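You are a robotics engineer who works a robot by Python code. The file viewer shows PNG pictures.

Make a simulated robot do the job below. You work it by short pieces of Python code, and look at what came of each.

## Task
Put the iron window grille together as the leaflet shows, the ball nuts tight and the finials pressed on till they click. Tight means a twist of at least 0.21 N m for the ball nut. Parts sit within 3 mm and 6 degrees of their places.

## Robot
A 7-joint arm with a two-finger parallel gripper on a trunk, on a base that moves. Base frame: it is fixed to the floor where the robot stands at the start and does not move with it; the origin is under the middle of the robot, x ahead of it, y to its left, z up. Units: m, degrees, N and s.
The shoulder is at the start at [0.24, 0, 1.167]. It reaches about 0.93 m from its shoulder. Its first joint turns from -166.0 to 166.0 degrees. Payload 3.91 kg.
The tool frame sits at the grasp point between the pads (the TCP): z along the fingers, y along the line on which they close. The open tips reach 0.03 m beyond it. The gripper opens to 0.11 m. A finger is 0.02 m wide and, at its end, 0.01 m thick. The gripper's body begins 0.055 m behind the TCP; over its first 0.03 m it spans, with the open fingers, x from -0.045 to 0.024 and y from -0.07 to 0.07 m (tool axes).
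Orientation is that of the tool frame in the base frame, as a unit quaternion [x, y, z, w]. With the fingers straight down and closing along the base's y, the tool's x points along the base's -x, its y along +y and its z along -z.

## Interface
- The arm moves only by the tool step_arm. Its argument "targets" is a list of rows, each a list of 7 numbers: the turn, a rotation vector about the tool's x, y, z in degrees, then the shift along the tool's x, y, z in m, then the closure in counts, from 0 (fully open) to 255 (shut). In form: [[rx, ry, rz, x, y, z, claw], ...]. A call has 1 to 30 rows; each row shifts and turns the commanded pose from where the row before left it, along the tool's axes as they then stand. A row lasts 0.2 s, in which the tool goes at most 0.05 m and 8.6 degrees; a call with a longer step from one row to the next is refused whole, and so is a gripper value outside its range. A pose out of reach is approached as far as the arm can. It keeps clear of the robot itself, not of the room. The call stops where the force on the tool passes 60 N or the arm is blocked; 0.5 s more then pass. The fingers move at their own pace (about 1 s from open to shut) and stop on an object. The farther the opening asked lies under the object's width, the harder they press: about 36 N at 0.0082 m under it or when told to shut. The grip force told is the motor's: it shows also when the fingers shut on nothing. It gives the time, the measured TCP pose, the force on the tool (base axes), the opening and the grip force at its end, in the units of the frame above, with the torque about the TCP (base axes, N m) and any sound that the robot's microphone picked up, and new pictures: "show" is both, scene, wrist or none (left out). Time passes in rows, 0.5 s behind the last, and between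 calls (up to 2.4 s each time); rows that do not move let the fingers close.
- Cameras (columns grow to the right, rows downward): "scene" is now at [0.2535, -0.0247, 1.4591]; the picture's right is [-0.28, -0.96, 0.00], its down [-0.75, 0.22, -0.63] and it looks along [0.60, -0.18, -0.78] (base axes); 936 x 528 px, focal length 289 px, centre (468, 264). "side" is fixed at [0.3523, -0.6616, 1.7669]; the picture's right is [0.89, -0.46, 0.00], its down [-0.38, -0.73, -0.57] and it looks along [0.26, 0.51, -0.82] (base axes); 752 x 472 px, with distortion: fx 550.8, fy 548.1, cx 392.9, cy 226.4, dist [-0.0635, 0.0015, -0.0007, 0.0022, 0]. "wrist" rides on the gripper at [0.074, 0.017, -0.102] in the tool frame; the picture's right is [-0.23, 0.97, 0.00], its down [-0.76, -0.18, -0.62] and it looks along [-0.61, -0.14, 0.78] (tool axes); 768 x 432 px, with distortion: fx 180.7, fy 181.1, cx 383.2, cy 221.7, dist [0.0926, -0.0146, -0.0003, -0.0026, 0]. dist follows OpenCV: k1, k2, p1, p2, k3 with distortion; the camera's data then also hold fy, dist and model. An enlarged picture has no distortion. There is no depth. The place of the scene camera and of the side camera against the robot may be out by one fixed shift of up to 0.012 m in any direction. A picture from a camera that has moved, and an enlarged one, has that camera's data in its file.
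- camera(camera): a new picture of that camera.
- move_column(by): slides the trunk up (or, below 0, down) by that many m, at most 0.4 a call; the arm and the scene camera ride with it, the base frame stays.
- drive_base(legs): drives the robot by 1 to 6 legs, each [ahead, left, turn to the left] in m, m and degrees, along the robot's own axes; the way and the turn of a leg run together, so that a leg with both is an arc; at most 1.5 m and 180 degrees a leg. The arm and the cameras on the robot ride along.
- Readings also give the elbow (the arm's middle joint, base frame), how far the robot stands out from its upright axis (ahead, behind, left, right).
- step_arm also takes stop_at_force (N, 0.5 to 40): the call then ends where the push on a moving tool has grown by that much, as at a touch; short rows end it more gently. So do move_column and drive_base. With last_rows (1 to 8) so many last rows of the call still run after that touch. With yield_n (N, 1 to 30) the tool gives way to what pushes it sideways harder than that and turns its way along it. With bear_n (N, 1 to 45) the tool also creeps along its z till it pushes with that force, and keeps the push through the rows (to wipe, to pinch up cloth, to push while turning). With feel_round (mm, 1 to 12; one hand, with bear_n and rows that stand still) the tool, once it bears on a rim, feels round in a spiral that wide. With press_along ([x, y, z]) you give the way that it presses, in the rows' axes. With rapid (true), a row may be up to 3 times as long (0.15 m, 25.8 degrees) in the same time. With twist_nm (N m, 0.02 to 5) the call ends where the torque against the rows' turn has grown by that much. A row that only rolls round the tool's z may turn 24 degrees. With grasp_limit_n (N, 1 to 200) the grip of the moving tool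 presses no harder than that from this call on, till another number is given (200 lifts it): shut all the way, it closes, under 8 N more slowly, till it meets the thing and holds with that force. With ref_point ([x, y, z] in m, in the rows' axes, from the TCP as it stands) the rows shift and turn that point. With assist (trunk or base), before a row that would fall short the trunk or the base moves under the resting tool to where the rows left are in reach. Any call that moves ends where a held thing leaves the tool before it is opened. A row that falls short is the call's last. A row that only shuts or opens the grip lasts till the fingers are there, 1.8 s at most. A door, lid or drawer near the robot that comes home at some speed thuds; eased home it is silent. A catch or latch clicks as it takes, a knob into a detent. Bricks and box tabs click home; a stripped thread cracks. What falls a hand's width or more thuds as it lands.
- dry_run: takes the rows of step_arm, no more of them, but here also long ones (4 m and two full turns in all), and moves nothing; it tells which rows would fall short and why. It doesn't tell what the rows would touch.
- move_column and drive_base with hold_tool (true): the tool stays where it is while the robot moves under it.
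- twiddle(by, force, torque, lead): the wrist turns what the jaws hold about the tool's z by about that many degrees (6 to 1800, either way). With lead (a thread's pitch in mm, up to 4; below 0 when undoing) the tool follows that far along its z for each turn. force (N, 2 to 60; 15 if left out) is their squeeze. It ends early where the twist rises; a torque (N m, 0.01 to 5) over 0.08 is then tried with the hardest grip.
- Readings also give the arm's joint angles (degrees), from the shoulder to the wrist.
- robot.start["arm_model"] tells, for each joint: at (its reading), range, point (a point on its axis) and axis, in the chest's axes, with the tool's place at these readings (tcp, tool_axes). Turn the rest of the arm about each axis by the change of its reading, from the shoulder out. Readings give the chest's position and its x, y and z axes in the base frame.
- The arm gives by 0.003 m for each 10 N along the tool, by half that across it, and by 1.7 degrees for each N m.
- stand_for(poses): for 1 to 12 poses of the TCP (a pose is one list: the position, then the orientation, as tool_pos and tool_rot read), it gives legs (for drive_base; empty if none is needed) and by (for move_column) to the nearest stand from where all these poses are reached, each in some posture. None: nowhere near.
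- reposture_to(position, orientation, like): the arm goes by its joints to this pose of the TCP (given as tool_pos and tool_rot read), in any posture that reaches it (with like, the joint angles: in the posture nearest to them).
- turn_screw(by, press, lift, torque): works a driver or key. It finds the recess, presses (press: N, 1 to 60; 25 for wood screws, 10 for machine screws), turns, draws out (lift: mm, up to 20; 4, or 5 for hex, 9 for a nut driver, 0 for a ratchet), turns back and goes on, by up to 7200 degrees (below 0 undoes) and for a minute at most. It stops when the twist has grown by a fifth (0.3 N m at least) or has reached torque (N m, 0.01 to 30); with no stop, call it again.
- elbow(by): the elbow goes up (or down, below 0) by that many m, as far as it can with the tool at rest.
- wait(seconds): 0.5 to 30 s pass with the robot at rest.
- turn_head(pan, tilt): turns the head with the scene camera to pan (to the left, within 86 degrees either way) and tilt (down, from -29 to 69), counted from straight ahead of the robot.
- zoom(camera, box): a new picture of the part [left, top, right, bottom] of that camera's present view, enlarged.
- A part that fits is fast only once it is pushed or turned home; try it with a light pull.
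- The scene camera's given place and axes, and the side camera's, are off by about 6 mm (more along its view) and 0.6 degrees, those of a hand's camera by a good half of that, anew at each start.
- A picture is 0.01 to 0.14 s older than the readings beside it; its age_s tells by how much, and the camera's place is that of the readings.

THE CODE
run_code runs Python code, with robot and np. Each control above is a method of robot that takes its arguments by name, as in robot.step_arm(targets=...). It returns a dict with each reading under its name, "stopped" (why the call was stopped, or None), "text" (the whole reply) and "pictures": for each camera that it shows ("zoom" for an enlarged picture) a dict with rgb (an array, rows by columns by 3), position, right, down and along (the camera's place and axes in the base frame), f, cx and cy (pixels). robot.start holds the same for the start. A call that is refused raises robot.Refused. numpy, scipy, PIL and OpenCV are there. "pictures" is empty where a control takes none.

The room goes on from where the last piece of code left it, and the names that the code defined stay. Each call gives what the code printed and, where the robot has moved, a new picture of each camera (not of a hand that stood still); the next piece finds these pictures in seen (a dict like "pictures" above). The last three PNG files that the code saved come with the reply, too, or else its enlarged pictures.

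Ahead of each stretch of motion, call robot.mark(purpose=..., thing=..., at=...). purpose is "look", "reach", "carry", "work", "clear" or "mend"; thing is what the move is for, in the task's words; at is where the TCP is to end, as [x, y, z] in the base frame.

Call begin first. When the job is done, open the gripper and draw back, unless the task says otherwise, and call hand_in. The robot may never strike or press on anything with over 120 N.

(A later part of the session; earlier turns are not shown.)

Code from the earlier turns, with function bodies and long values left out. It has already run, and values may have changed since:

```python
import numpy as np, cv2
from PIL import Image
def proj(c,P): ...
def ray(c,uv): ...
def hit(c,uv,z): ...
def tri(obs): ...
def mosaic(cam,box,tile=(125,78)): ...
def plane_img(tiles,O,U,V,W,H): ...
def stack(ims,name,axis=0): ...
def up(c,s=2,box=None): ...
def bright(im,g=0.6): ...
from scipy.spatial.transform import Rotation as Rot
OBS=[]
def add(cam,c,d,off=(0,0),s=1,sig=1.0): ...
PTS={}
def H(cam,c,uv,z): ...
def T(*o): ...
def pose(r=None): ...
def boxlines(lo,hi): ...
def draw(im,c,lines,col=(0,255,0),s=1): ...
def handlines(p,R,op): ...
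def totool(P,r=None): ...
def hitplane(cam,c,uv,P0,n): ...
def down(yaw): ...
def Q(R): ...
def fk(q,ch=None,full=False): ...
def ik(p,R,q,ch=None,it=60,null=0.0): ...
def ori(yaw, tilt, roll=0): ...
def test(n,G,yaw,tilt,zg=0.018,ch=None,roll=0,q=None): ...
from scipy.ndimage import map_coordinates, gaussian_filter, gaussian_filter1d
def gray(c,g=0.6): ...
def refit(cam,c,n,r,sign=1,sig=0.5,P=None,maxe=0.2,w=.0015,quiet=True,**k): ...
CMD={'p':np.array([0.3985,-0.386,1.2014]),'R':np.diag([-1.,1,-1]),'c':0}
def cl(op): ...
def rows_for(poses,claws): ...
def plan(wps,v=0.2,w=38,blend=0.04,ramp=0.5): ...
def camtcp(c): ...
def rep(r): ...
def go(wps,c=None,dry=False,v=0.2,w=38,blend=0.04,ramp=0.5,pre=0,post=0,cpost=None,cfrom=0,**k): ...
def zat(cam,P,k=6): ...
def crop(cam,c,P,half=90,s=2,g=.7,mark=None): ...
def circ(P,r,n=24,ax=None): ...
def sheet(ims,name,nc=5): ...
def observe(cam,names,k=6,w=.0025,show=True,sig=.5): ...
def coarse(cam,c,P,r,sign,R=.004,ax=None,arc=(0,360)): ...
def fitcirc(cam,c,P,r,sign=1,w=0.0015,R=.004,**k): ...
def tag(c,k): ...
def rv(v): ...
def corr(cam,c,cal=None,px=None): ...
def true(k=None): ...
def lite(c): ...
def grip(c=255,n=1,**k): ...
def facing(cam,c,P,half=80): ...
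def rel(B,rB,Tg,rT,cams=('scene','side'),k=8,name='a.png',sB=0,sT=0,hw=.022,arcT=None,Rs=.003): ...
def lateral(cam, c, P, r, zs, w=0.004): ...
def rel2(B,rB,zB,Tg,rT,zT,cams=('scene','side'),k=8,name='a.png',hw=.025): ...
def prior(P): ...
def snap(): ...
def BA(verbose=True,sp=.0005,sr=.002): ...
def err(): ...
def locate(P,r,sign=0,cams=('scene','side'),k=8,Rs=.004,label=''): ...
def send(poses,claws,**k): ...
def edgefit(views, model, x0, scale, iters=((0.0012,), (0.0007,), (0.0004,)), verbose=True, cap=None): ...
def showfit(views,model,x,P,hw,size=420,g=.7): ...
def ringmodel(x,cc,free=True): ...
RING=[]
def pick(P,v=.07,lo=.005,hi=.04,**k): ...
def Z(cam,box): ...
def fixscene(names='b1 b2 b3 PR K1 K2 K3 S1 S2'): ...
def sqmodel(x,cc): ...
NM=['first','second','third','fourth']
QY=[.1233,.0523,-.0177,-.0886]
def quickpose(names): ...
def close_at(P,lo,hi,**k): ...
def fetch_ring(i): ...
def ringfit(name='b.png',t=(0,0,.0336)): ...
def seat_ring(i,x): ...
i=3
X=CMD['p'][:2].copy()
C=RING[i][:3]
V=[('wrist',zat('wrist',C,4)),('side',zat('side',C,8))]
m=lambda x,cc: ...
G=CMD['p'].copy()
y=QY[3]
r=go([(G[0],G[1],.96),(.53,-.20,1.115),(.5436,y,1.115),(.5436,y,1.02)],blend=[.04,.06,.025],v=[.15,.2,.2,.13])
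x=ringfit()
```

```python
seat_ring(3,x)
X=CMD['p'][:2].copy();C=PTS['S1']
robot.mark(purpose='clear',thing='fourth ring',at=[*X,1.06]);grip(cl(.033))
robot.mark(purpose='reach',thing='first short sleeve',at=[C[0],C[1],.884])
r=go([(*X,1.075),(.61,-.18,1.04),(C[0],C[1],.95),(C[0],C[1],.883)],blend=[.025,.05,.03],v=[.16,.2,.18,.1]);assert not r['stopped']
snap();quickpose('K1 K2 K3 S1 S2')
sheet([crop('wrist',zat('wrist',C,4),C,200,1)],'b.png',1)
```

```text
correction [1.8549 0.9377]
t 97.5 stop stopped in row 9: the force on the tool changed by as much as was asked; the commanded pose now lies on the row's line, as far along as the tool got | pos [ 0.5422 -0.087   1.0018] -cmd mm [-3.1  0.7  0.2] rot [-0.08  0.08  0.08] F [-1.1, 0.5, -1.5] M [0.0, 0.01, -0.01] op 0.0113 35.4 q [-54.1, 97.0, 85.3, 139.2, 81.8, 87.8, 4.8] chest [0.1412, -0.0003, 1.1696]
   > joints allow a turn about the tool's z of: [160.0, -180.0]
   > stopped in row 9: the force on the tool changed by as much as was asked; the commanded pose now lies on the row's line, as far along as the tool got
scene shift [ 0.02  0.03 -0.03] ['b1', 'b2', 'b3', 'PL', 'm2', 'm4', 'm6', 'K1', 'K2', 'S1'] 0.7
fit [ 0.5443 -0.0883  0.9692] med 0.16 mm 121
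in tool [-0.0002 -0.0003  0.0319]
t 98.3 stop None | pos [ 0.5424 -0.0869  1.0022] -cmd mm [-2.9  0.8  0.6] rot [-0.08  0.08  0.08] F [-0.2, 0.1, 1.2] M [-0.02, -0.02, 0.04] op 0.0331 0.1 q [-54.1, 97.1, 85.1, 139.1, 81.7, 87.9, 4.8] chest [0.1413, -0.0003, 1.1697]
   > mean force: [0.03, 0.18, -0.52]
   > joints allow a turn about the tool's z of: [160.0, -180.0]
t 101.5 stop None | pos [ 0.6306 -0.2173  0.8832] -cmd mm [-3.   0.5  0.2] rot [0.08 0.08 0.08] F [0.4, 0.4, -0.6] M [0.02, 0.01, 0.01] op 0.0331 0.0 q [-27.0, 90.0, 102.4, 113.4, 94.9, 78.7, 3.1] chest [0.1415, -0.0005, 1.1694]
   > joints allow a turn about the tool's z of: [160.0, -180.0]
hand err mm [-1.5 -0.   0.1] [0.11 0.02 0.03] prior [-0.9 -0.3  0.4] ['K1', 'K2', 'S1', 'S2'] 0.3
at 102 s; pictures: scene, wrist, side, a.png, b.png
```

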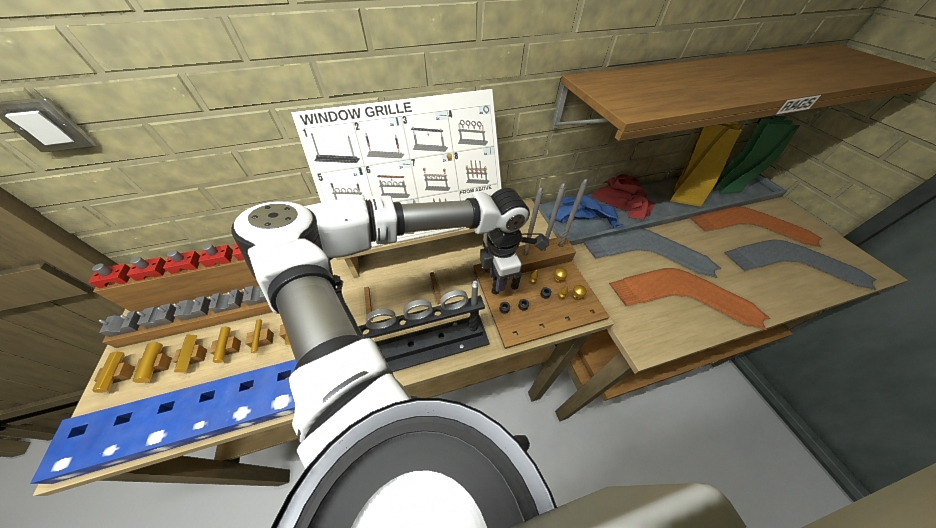

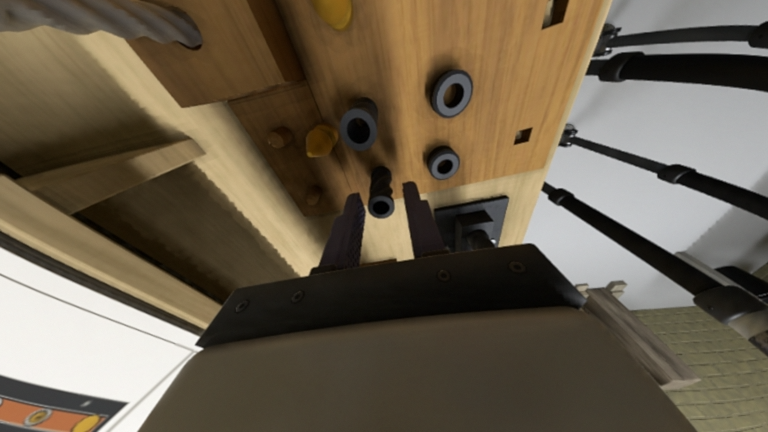

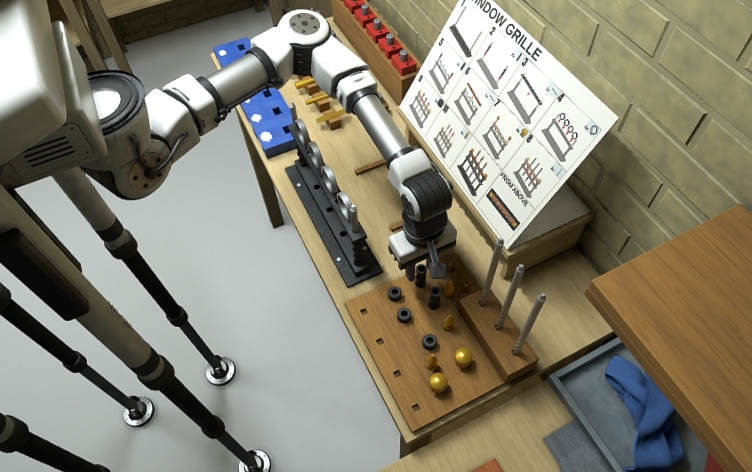

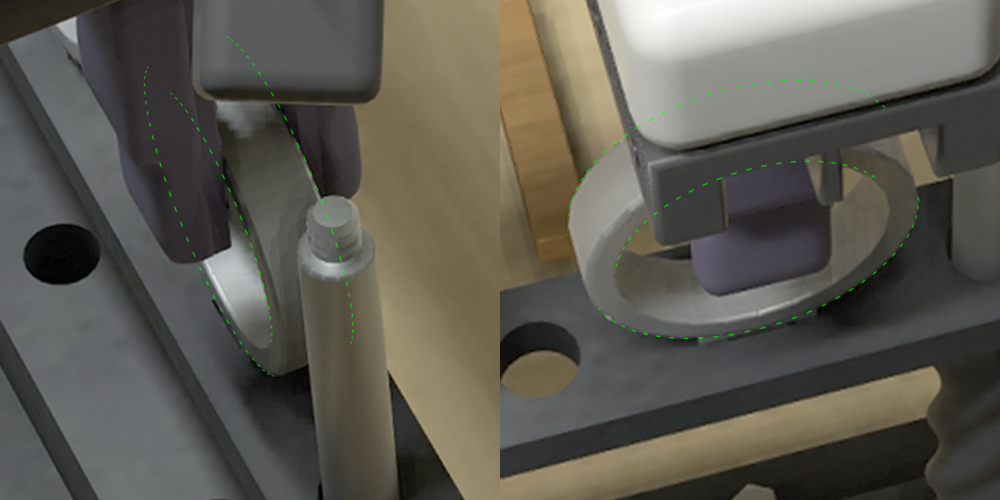

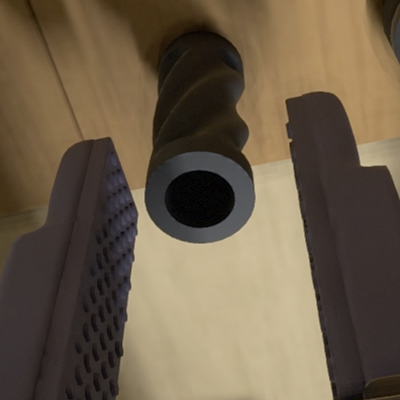

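```python
def lift_slow(h=.014):
    r=go([CMD['p']+[0,0,h]],v=.025,ramp=.2,stop_at_force=10);assert not r['stopped'],'stuck'
def over_post(t,Tg,name='a.png'):
    snap();fixscene('b1 b2 b3 PR PL m2 m4 m6 K1 K2 K3');p,R=true();B=p+R@np.array(t);print('predicted',((B-Tg)*1000).round(1))
    return rel2(B,.0105,B[2]+np.linspace(.001,.004,4),Tg,.006,np.linspace(.992,1.002,6),name=name)
G=close_at((C[0],C[1],.883),.017,.022)
robot.mark(purpose='carry',thing='first short sleeve',at=[.5435,.1631,1.011])
lift_slow()
r=go([(G[0],G[1],1.0),(.60,-.08,1.11),(.5435,.15,1.125),(.5435,.1631,1.099)],blend=[.06,.08,.015],v=[.15,.2,.22,.1]);assert not r['stopped']
d=over_post((0,0,.0694),PTS['PL'])
```

```text
correction mm [ 1.5  0.  -0.1]
t 102.8 stop None | pos [ 0.6316 -0.216   0.8841] -cmd mm [-3.6  1.8  1.2] rot [-0.08  0.08  0.08] F [-0.1, 0.2, 0.0] M [-0.02, 0.02, -0.05] op 0.0202 35.9 q [-27.0, 90.0, 102.3, 113.1, 94.9, 78.7, 3.5] chest [0.1415, -0.0005, 1.1694]
   > joints allow a turn about the tool's z of: [160.0, -180.0]
t 104.0 stop None | pos [ 0.6329 -0.217   0.896 ] -cmd mm [-2.3  0.8 -0.9] rot [0.08 0.08 0.08] F [-0.8, -0.2, -0.1] M [0.03, 0.0, -0.01] op 0.0202 35.9 q [-27.2, 91.0, 101.0, 113.4, 93.4, 79.6, 3.5] chest [0.1416, -0.0005, 1.1694]
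   > joints allow a turn about the tool's z of: [170.0, -180.0]
t 107.7 stop None | pos [0.5407 0.1642 1.098 ] -cmd mm [-2.8  1.1 -1. ] rot [0.08 0.08 0.08] F [1.0, 0.4, 0.0] M [0.03, 0.0, 0.01] op 0.0202 35.9 q [-95.7, 100.8, 70.8, 129.9, 69.3, 97.4, 52.6] chest [0.1385, 0.0003, 1.1676]
   > joints allow a turn about the tool's z of: [120.0, -70.0]
scene shift [-0.   -0.01  0.15] ['b1', 'b2', 'b3', 'PR', 'm2', 'm4', 'm6', 'K1', 'K2', 'K3'] 0.7
predicted [-0.5  0.2 13.5]
scene n [-0.56  0.83] part-target -0.07 mm target dev 0.15 d 20.9 11.8
side n [-0.97  0.23] part-target 1.07 mm target dev -0.05 d 20.9 11.7
offset mm [-1.34 -0.98]
at 108 s; pictures: scene, wrist, side, a.png
```

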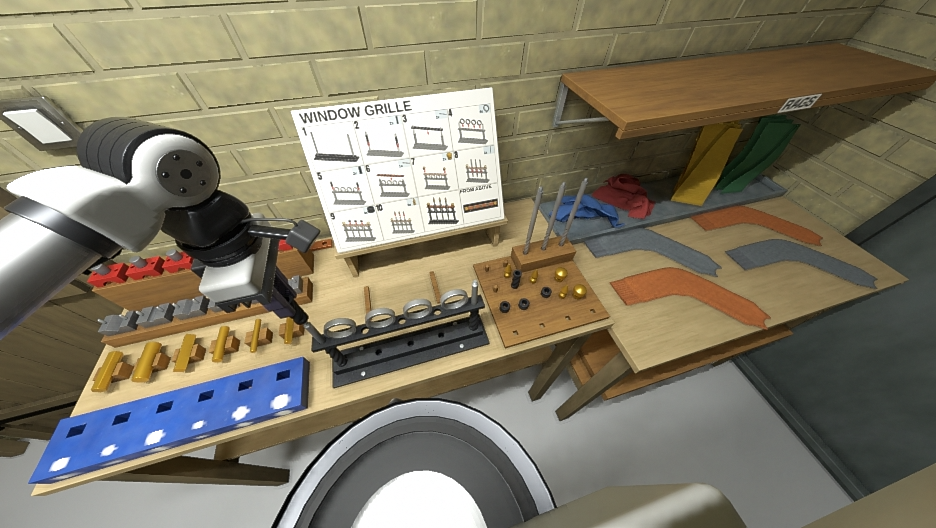

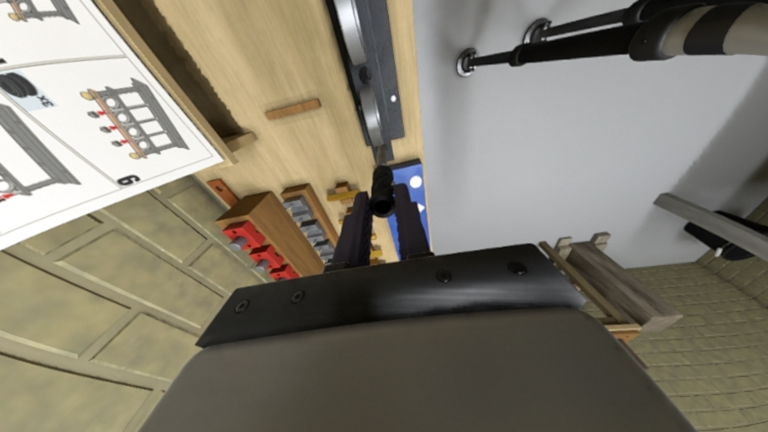

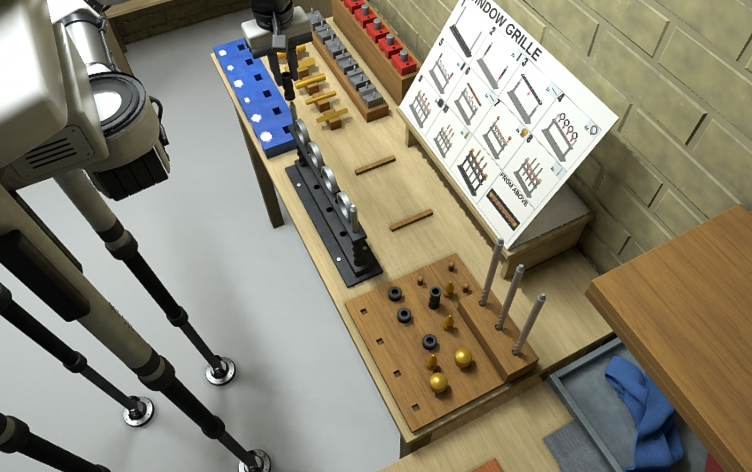

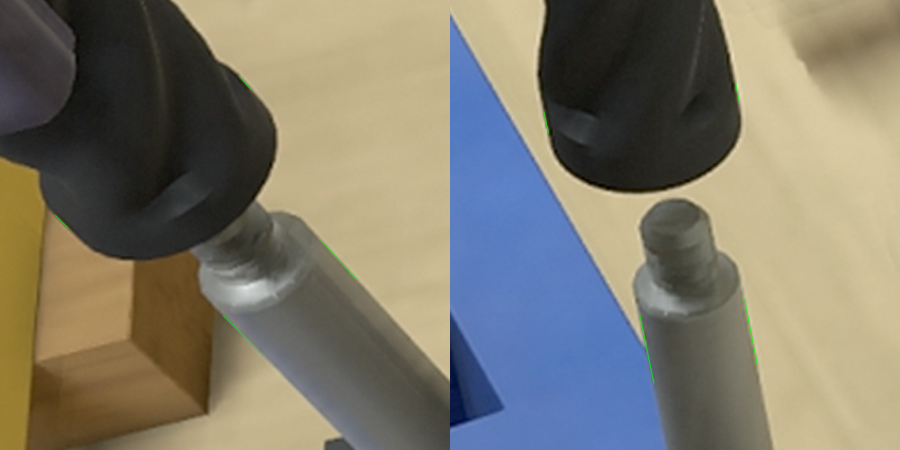

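```python
TW1=zat('wrist',np.array([.93,.24,.84]),5);TS1=zat('scene',np.array([.93,.22,.82]),9)
Image.fromarray(up({'rgb':bright(TW1['rgb'],.8)},2)).save('b.png');Image.fromarray(up({'rgb':bright(TS1['rgb'],.8)},1.5)).save('c.png')
def thread(d,z_in,z_end):
    X=CMD['p'][:2]-d
    r=go([(*X,CMD['p'][2]-.008),(*X,z_in)],v=.025,ramp=.2,blend=.002,stop_at_force=8);assert not r['stopped'],'caught'
    r=go([(*X,z_end+.005)],v=.07);assert not r['stopped'] and np.linalg.norm(r['ft_force'])<10
    return go([(*X,z_end-.003)],v=.02,ramp=.2,stop_at_force=4)
r=thread(np.array([-.0011,-.0006]),1.068,1.011)
```

```text
t 109.7 stop None | pos [0.5417 0.1646 1.0674] -cmd mm [-2.9  0.9 -0.6] rot [-0.08  0.08  0.08] F [-0.4, 0.7, -1.1] M [0.0, 0.02, 0.02] op 0.0202 36.4 q [-95.7, 98.7, 75.1, 131.5, 73.5, 95.2, 52.3] chest [0.1385, 0.0004, 1.1675]
   > joints allow a turn about the tool's z of: [120.0, -100.0]
t 111.5 stop None | pos [0.5419 0.164  1.0166] -cmd mm [-2.7  0.3  0.6] rot [-0.08  0.08  0.08] F [0.5, 0.7, -1.0] M [0.03, -0.01, -0.01] op 0.0202 36.2 q [-95.9, 95.4, 82.5, 133.7, 80.9, 91.6, 51.7] chest [0.1385, 0.0003, 1.1676]
   > joints allow a turn about the tool's z of: [120.0, -200.0]
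t 112.9 stop stopped in row 4: the force on the tool changed by as much as was asked; the commanded pose now lies on the row's line, as far along as the tool got | pos [0.5429 0.1646 1.0116] -cmd mm [-1.7  0.9  0.2] rot [0.08 0.08 0.08] F [0.4, 0.4, -0.3] M [0.01, -0.04, 0.0] op 0.0202 36.2 q [-96.0, 95.1, 83.2, 133.9, 81.7, 91.3, 51.7] chest [0.1385, 0.0003, 1.1675]
   > joints allow a turn about the tool's z of: [120.0, -200.0]
   > stopped in row 4: the force on the tool changed by as much as was asked; the commanded pose now lies on the row's line, as far along as the tool got
at 113 s; pictures: scene, wrist, side, b.png, c.png
```

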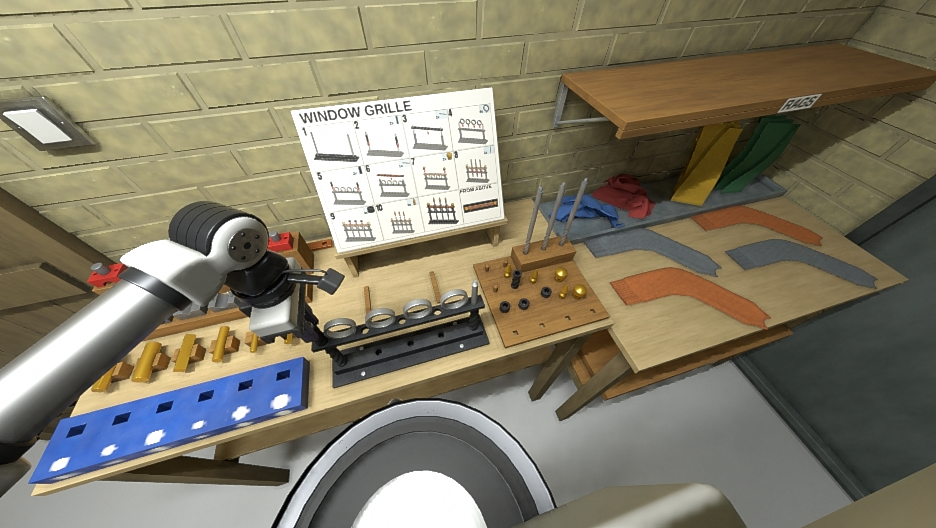

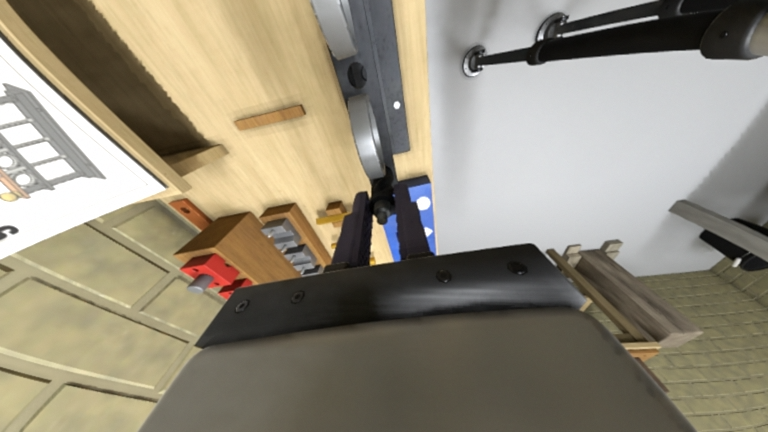

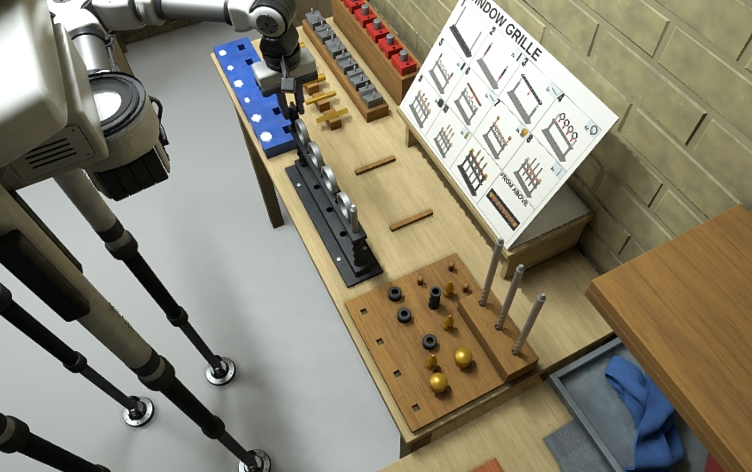

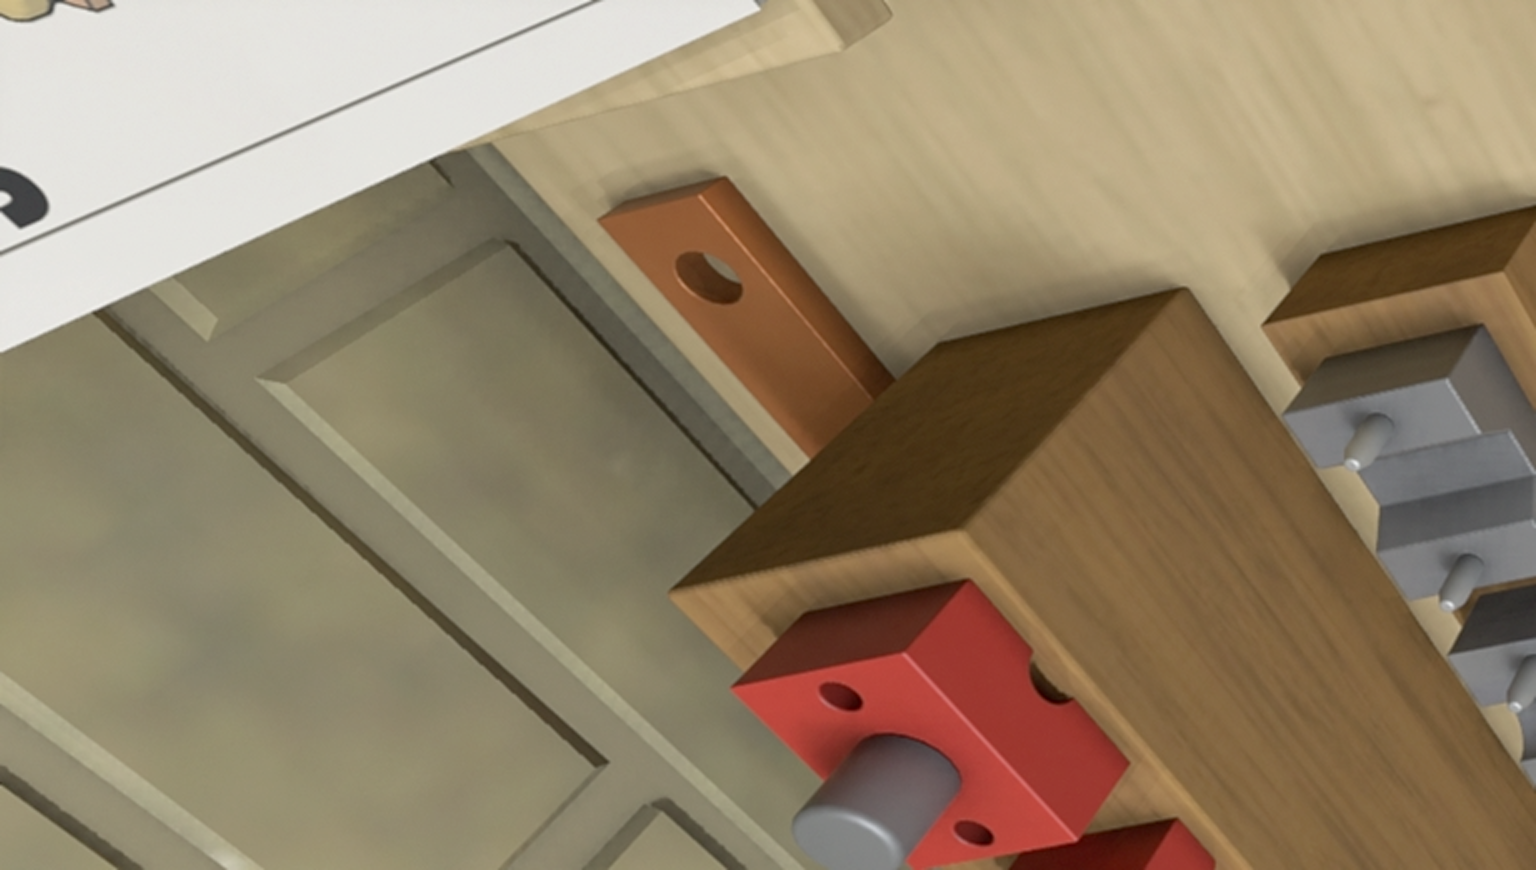

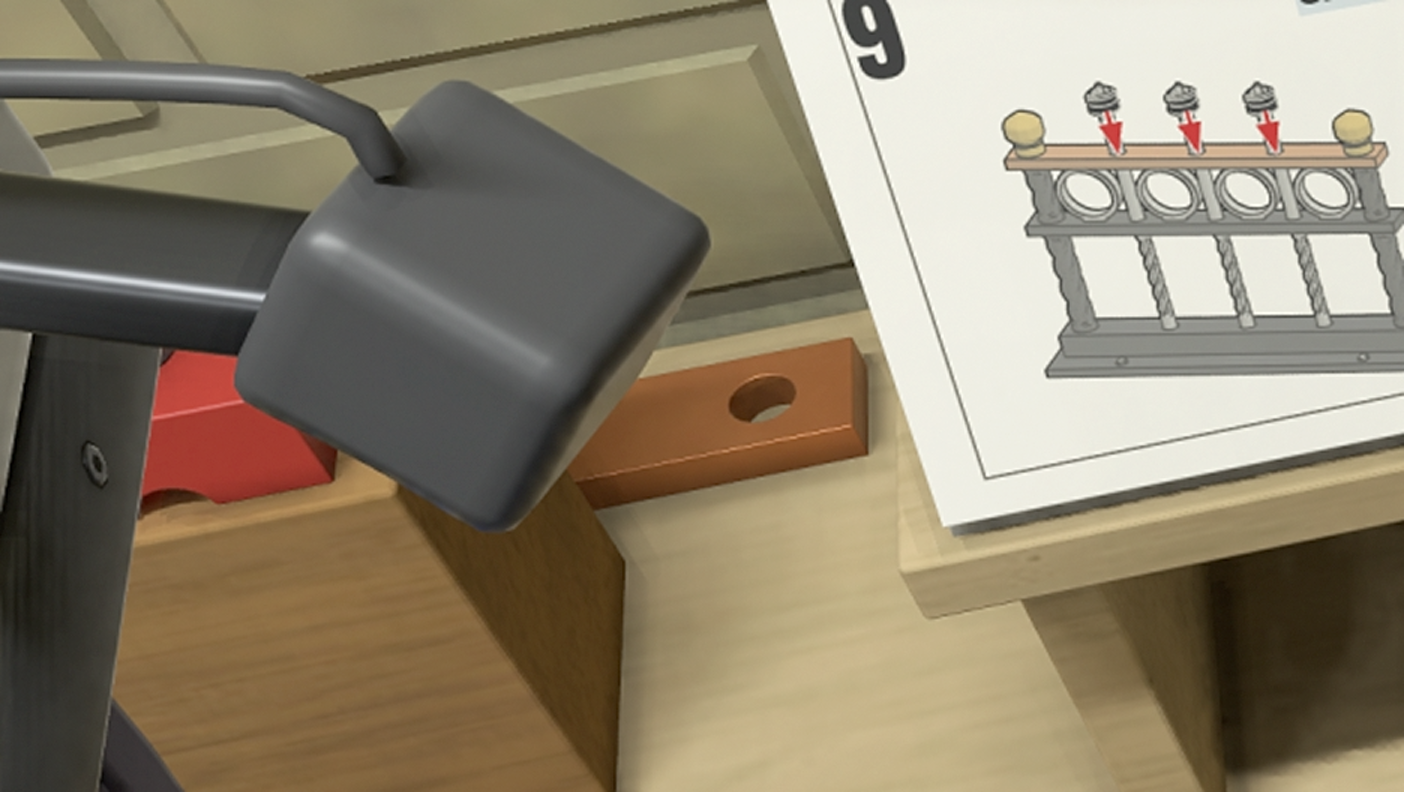

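```python
snap();quickpose('m2 m4');TW2=zat('wrist',np.array([.93,.22,.86]),4)
X=CMD['p'][:2].copy();C=PTS['S2']
robot.mark(purpose='clear',thing='first short sleeve',at=[*X,1.07]);grip(cl(.032))
robot.mark(purpose='reach',thing='second short sleeve',at=[C[0],C[1],.883])
r=go([(*X,1.085),(.615,-.20,1.05),(C[0],C[1],.96),(C[0],C[1],.883)],blend=[.025,.06,.03],v=[.16,.22,.18,.1]);assert not r['stopped']
snap();quickpose('K1 K2 K3 S2')
G=close_at((C[0],C[1],.883),.017,.022)
robot.mark(purpose='carry',thing='second short sleeve',at=[.5435,-.1285,1.011])
lift_slow()
r=go([(G[0],G[1],1.0),(.57,-.17,1.125),(.5435,-.1285,1.125),(.5435,-.1285,1.099)],blend=[.06,.04,.015],v=[.15,.2,.15,.1]);assert not r['stopped']
d=over_post((0,0,.0694),PTS['PR'])
```

```text
hand err mm [-1.4  0.  -0. ] [0.14 0.01 0.01] prior [-0.3 -0.4  0. ] ['m2'] 0.2
t 114.2 stop None | pos [0.5423 0.1645 1.0129] -cmd mm [-2.3  0.8  1.5] rot [-0.08  0.08  0.08] F [1.0, 1.0, -0.4] M [-0.01, -0.01, -0.02] op 0.032 0.1 q [-96.0, 95.2, 83.1, 133.8, 81.5, 91.4, 51.7] chest [0.1385, 0.0003, 1.1676]
   > mean force: [0.05, 0.24, -0.04]
   > joints allow a turn about the tool's z of: [120.0, -200.0]
t 118.7 stop None | pos [ 0.6317 -0.2704  0.8846] -cmd mm [-1.9  1.4  1.6] rot [0.08 0.08 0.08] F [-1.4, -0.9, -0.6] M [0.0, 0.02, -0.04] op 0.032 0.0 q [-16.6, 97.3, 107.1, 107.5, 88.0, 71.6, 0.5] chest [0.1385, 0.0003, 1.1676]
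   > joints allow a turn about the tool's z of: [170.0, -170.0]
hand err mm [-0.5 -0.8  1. ] [0.1  0.03 0.04] prior [-0.6 -0.2  1.7] ['K1', 'K2', 'K3', 'S2'] 0.4
correction mm [ 0.5  0.8 -1. ]
t 119.6 stop None | pos [ 0.6313 -0.2708  0.8834] -cmd mm [-2.8  0.2  1.4] rot [0.08 0.08 0.08] F [0.1, 0.8, 0.8] M [0.0, -0.01, -0.01] op 0.0201 36.3 q [-16.6, 97.2, 107.2, 107.4, 88.1, 71.6, 0.5] chest [0.1385, 0.0003, 1.1676]
   > joints allow a turn about the tool's z of: [170.0, -170.0]
t 120.9 stop None | pos [ 0.632  -0.2704  0.8961] -cmd mm [-2.1  0.6  0.1] rot [-0.08  0.08  0.08] F [-0.2, -1.4, -0.5] M [-0.06, 0.06, 0.0] op 0.0201 36.1 q [-17.1, 98.2, 105.9, 107.9, 86.8, 72.4, 0.8] chest [0.1385, 0.0003, 1.1675]
   > joints allow a turn about the tool's z of: [170.0, -180.0]
t 122.8 stop stopped in row 8: the held thing left the tool; the commanded pose is now the measured one | pos [ 0.6138 -0.2413  1.0392] -cmd mm [-2.   1.   0.2] rot [0. 0. 0.] F [-0.2, -0.3, -0.5] M [0.06, 0.05, 0.01] op 0.0 28.4 q [-25.9, 109.1, 90.4, 114.6, 73.0, 81.7, 2.6] chest [0.141, -0.0024, 1.1683]
   > joints allow a turn about the tool's z of: [170.0, -180.0]
   > stopped in row 8: the held thing left the tool; the commanded pose is now the measured one
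Traceback (most recent call last):
  File "code52", line 11, in <module>
    r=go([(G[0],G[1],1.0),(.57,-.17,1.125),(.5435,-.1285,1.125),(.5435,-.1285,1.099)],blend=[.06,.04,.015],v=[.15,.2,.15,.1]);assert not r['stopped']
                                                                                                                                     ^^^^^^^^^^^^^^^^
AssertionError
at 123 s; pictures: scene, wrist, side, 512_zoom.png, 513_zoom.png, 514_zoom.png
```

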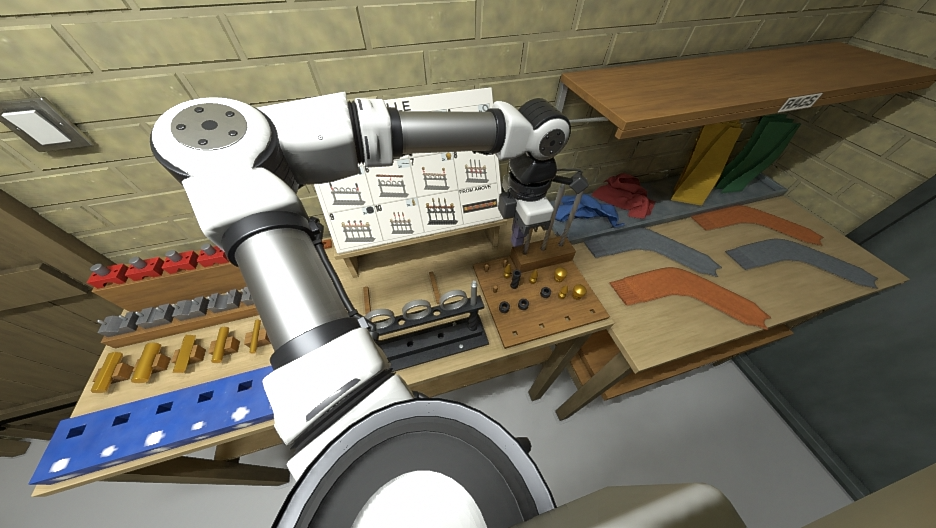

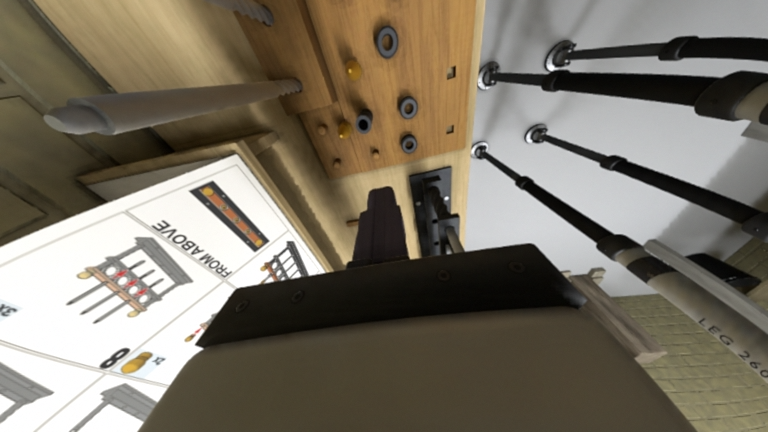

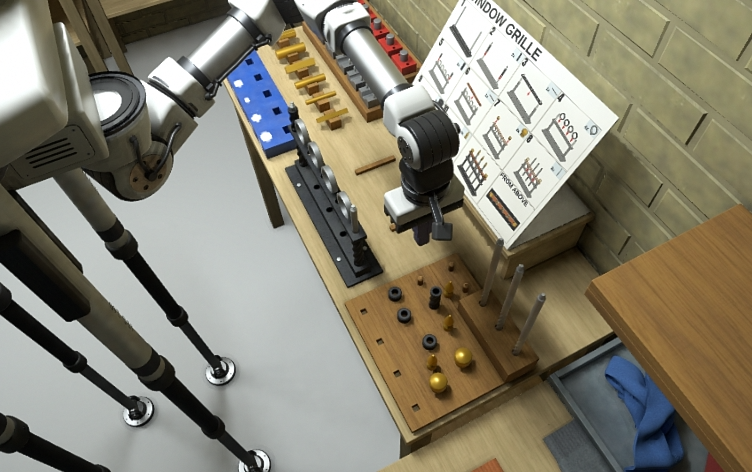

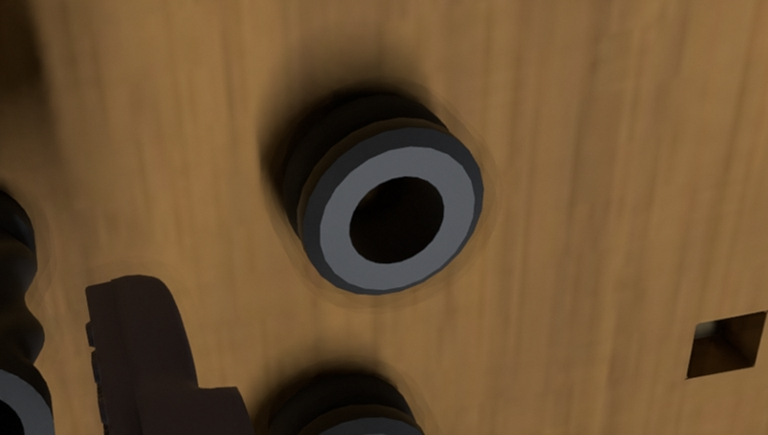

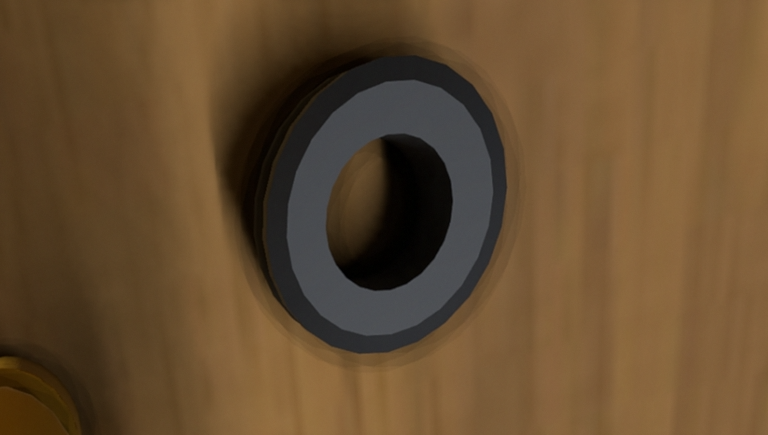

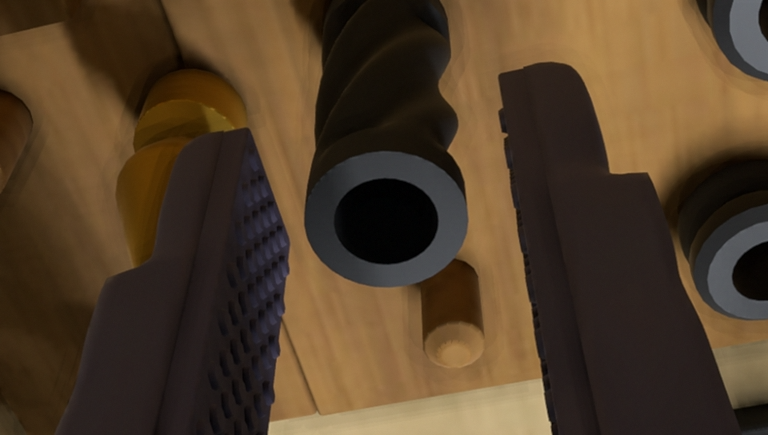

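```python
CMD['R']=ori(90,0)@np.eye(3);Rm=pose()[1];print(Rot.from_matrix(Rm@CMD['R'].T).as_rotvec(degrees=True));CMD['c']=255
snap();quickpose('K1 K2 K3');fixscene('b3 b2 PR K1 K2 K3')
X2,ims=locate(PTS['S2'],.0066,1,cams=('scene','side','wrist'))
c1=zat('side',np.array([.65,-.24,.83]),8);c2=zat('scene',np.array([.65,-.24,.83]),9);c3=zat('wrist',np.array([.65,-.24,.83]),6)
for n,cam,c in (('a','side',c1),('b','scene',c2),('c','wrist',c3)):
    L=sum([circ((.6335,-.2177,z),.006) for z in (.8137,.8337,.8437)],[])
    Image.fromarray(draw(up({'rgb':bright(c['rgb'])},1.5),corr(cam,c),L,s=1.5)).save(n+'.png')
```

```text
[ 0.162 -0.162 -0.081]
hand err mm [-0.8  0.2 -0.5] [ 0.12 -0.16 -0.06] prior [-0.4  0.1 -0.1] ['K1', 'K2', 'K3'] 0.5
scene shift [ 0.08 -0.12 -0.02] ['b3', 'b2', 'PR', 'K1', 'K2', 'K3'] 0.5
 scene [ 0.6345 -0.2719  0.8695] d 13.2 0.06
 side [ 0.6344 -0.2718  0.8695] d 13.2 0.03
 wrist [ 0.6345 -0.2718  0.8695] d 13.1 0.03
 => [ 0.6344 -0.2719  0.8695] [0.0, 0.0, 0.0001]
at 123 s; pictures: a.png, b.png, c.png
```

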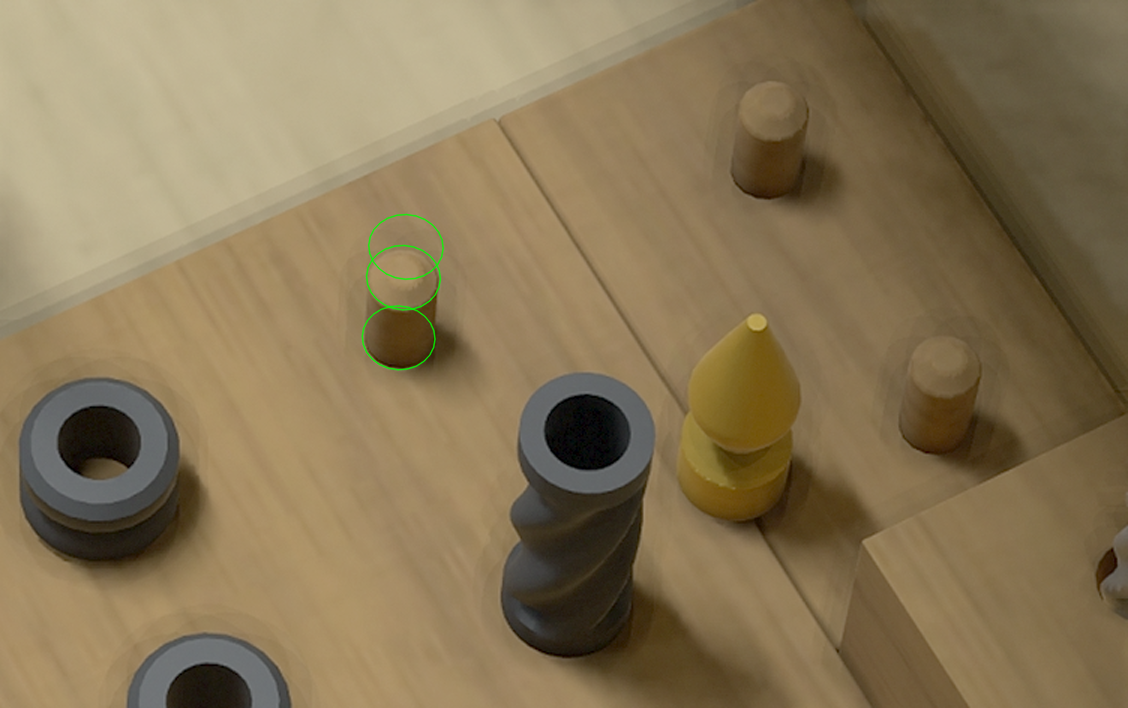

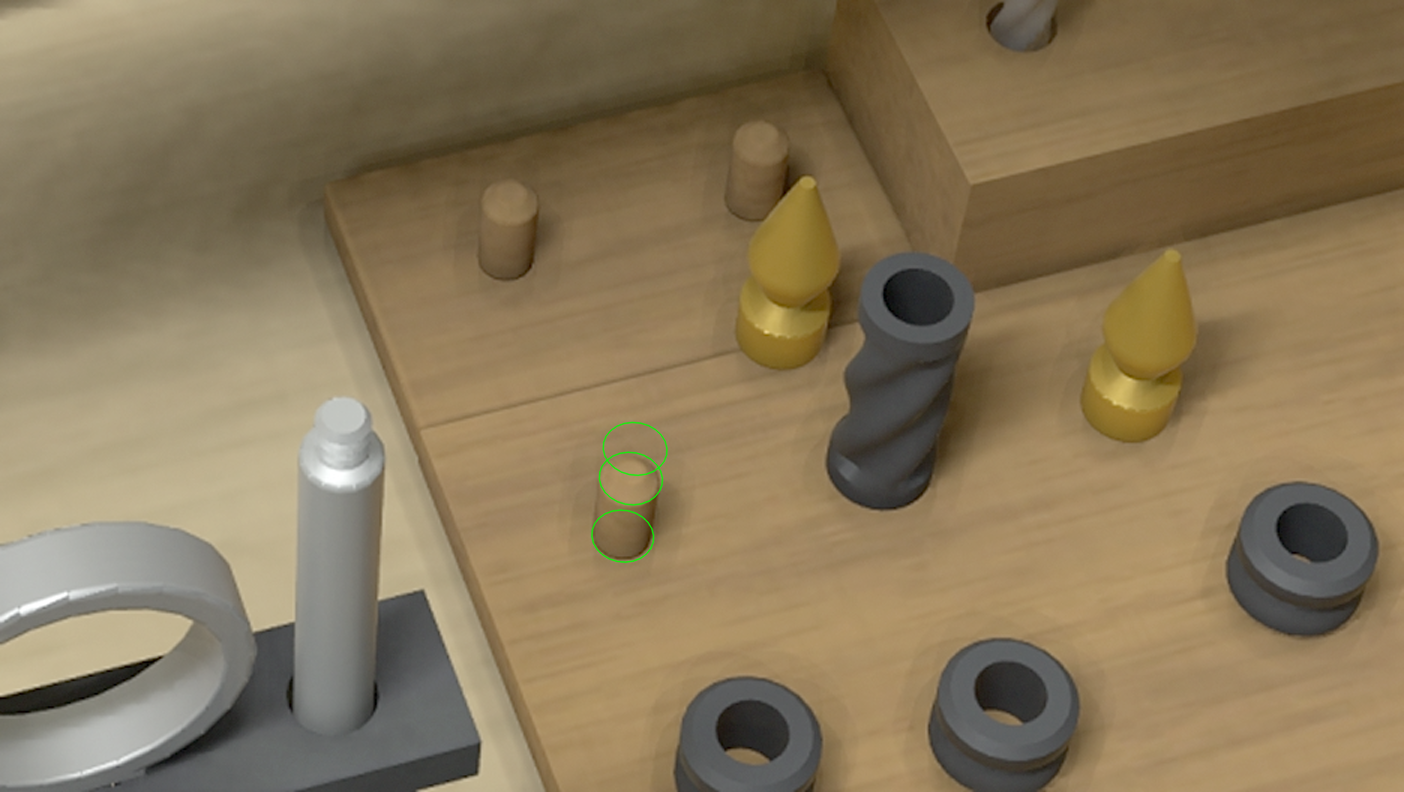

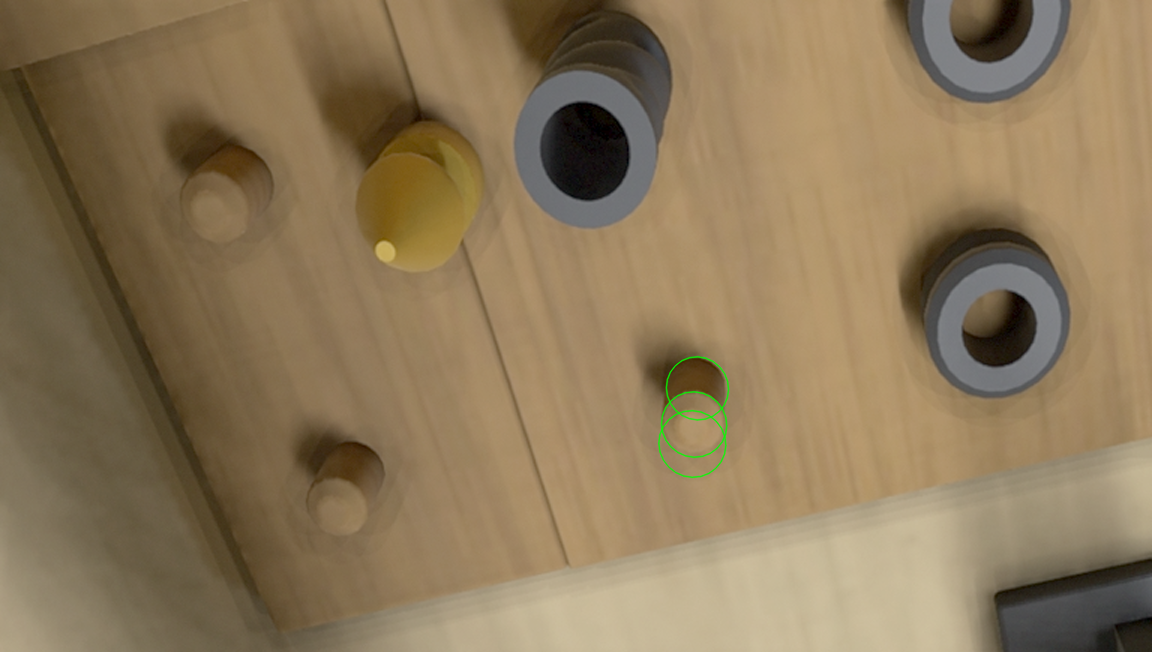

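```python
C=X2.copy();PTS['S2']=C
OBS[:]=[o for o in OBS if not(o[2]=='S2' and o[1].get('k',0)>99)]
robot.mark(purpose='mend',thing='second short sleeve',at=[C[0],C[1],.874])
e=err();r=go([(C[0]-e[0],C[1]-e[1],.96),(C[0]-e[0],C[1]-e[1],.874)],c=cl(.031),blend=.03,v=[.12,.1]);assert not r['stopped']
snap();quickpose('K1 K2 K3 S2')
G=close_at((C[0],C[1],.874),.017,.022)
robot.mark(purpose='carry',thing='second short sleeve',at=[.5435,-.1285,1.002])
lift_slow(.027)
snap();quickpose('K1 K2 K3');p,R=true()
Xs,ims=locate(p+R@[0,0,.0045],.0066,1,cams=('wrist',));print(R.T@(Xs-p));sheet(ims,'a.png',1)
```

```text
t 125.3 stop None | pos [ 0.6325 -0.2696  0.8746] -cmd mm [-2.7  2.4  0.6] rot [ 0.08 -0.24 -0.08] F [0.3, 0.1, 0.0] M [-0.04, 0.0, 0.0] op 0.0312 0.0 q [-16.6, 96.4, 108.3, 107.3, 89.4, 70.6, 0.4] chest [0.1387, -0.0011, 1.1678]
   > joints allow a turn about the tool's z of: [170.0, -170.0]
hand err mm [-1.2  1.7 -0.7] [ 0.01 -0.26 -0.06] prior [-0.5  1.2  0.1] ['K1', 'K2', 'K3', 'S2'] 0.5
correction mm [ 0.4 -1.5  0.7]
t 126.2 stop None | pos [ 0.6333 -0.2708  0.8752] -cmd mm [-2.3  2.8  0.5] rot [-0.08 -0.08 -0.32] F [-0.5, -0.4, 0.0] M [-0.02, 0.01, 0.03] op 0.0196 36.2 q [-16.5, 96.5, 108.2, 107.1, 89.2, 70.7, 0.5] chest [0.1386, -0.0011, 1.1678]
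   > joints allow a turn about the tool's z of: [170.0, -170.0]
t 128.2 stop None | pos [ 0.6311 -0.27    0.9025] -cmd mm [-4.5  3.6  0.8] rot [ 0.08 -0.24 -0.16] F [-0.1, -0.2, -1.5] M [-0.01, -0.01, -0.02] op 0.0196 36.4 q [-17.2, 98.7, 105.6, 108.0, 86.6, 72.5, 0.9] chest [0.1387, -0.0011, 1.1678]
   > joints allow a turn about the tool's z of: [170.0, -180.0]
hand err mm [-1.   2.  -0.2] [ 0.04 -0.28 -0.04] prior [-1.5  2.2  0.4] ['K1', 'K2', 'K3'] 0.3
 wrist [ 0.6346 -0.272   0.8969] d 13.2 0.02
 => [ 0.6346 -0.272   0.8969] 0
[0.0005 0.     0.0045]
at 128 s; pictures: scene, wrist, side, a.png
```

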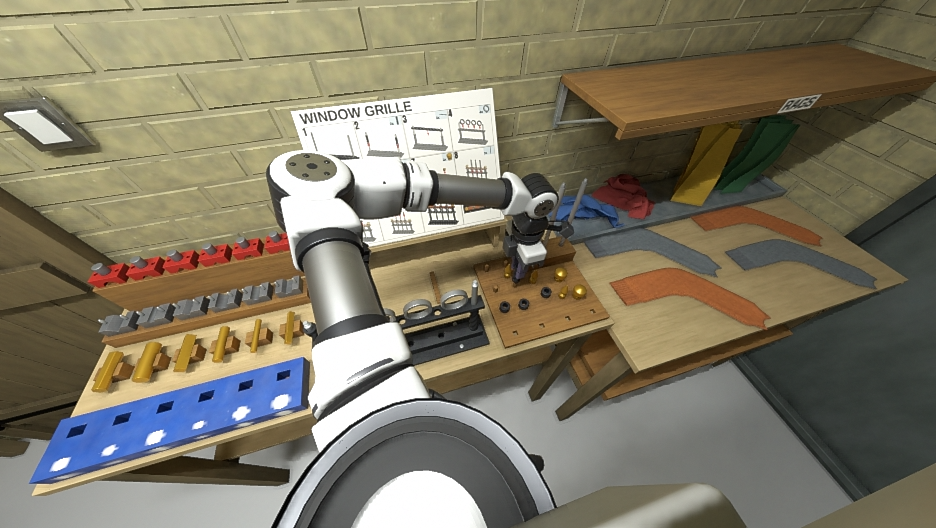

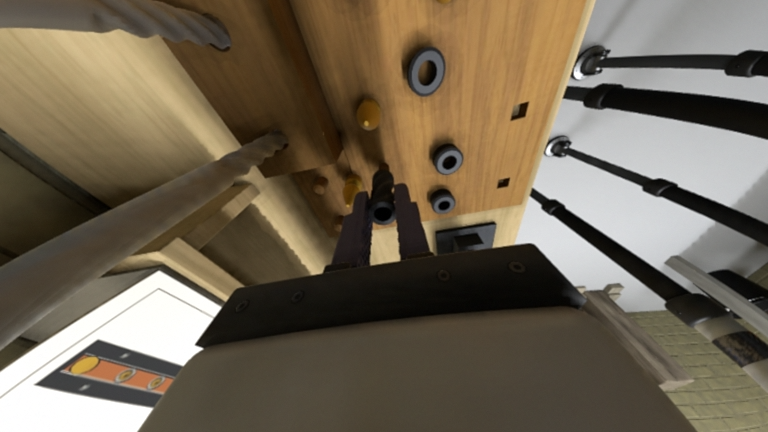

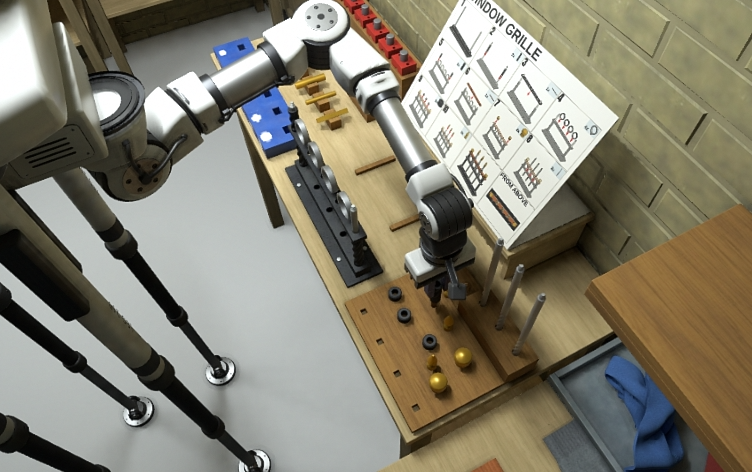

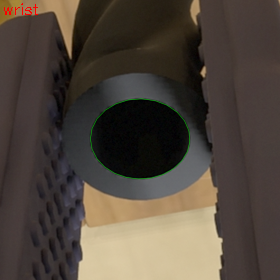

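```python
def resync(dp,drot_deg):
    CMD['p']=CMD['p']+np.array(dp);CMD['R']=rv(np.radians(drot_deg))@CMD['R']
resync([-.0005,.0015,0],[.03,-.28,-.08])
G=CMD['p'].copy()
r=go([(G[0],G[1],1.0),((.57,-.17,1.115),ori(90,0)),(.5435,-.1285,1.115),(.5435,-.1285,1.09)],blend=[.06,.04,.015],v=[.15,.2,.15,.1]);assert not r['stopped']
d=over_post((0.0005,0,.0605),PTS['PR'])
```

```text
t 131.2 stop None | pos [ 0.543  -0.1257  1.0908] -cmd mm [-0.5  2.8  0.8] rot [-0.24  0.08  0.08] F [1.0, 0.4, -1.1] M [-0.02, 0.01, 0.04] op 0.0196 36.7 q [-48.6, 107.5, 73.5, 133.2, 66.2, 89.3, 3.0] chest [0.1395, -0.0008, 1.1667]
   > joints allow a turn about the tool's z of: [170.0, -180.0]
scene shift [-0.11 -0.02  0.19] ['b1', 'b2', 'b3', 'm2', 'm4', 'm6', 'K1', 'K2', 'K3'] 0.5
predicted [ 0.1  1.  14.2]
scene n [0.33 0.94] part-target 1.44 mm target dev -0.00 d 20.9 11.9
side n [-0.94  0.35] part-target 1.34 mm target dev 0.05 d 20.9 12.0
offset mm [-0.77  1.8 ]
at 131 s; pictures: scene, wrist, side, a.png
```

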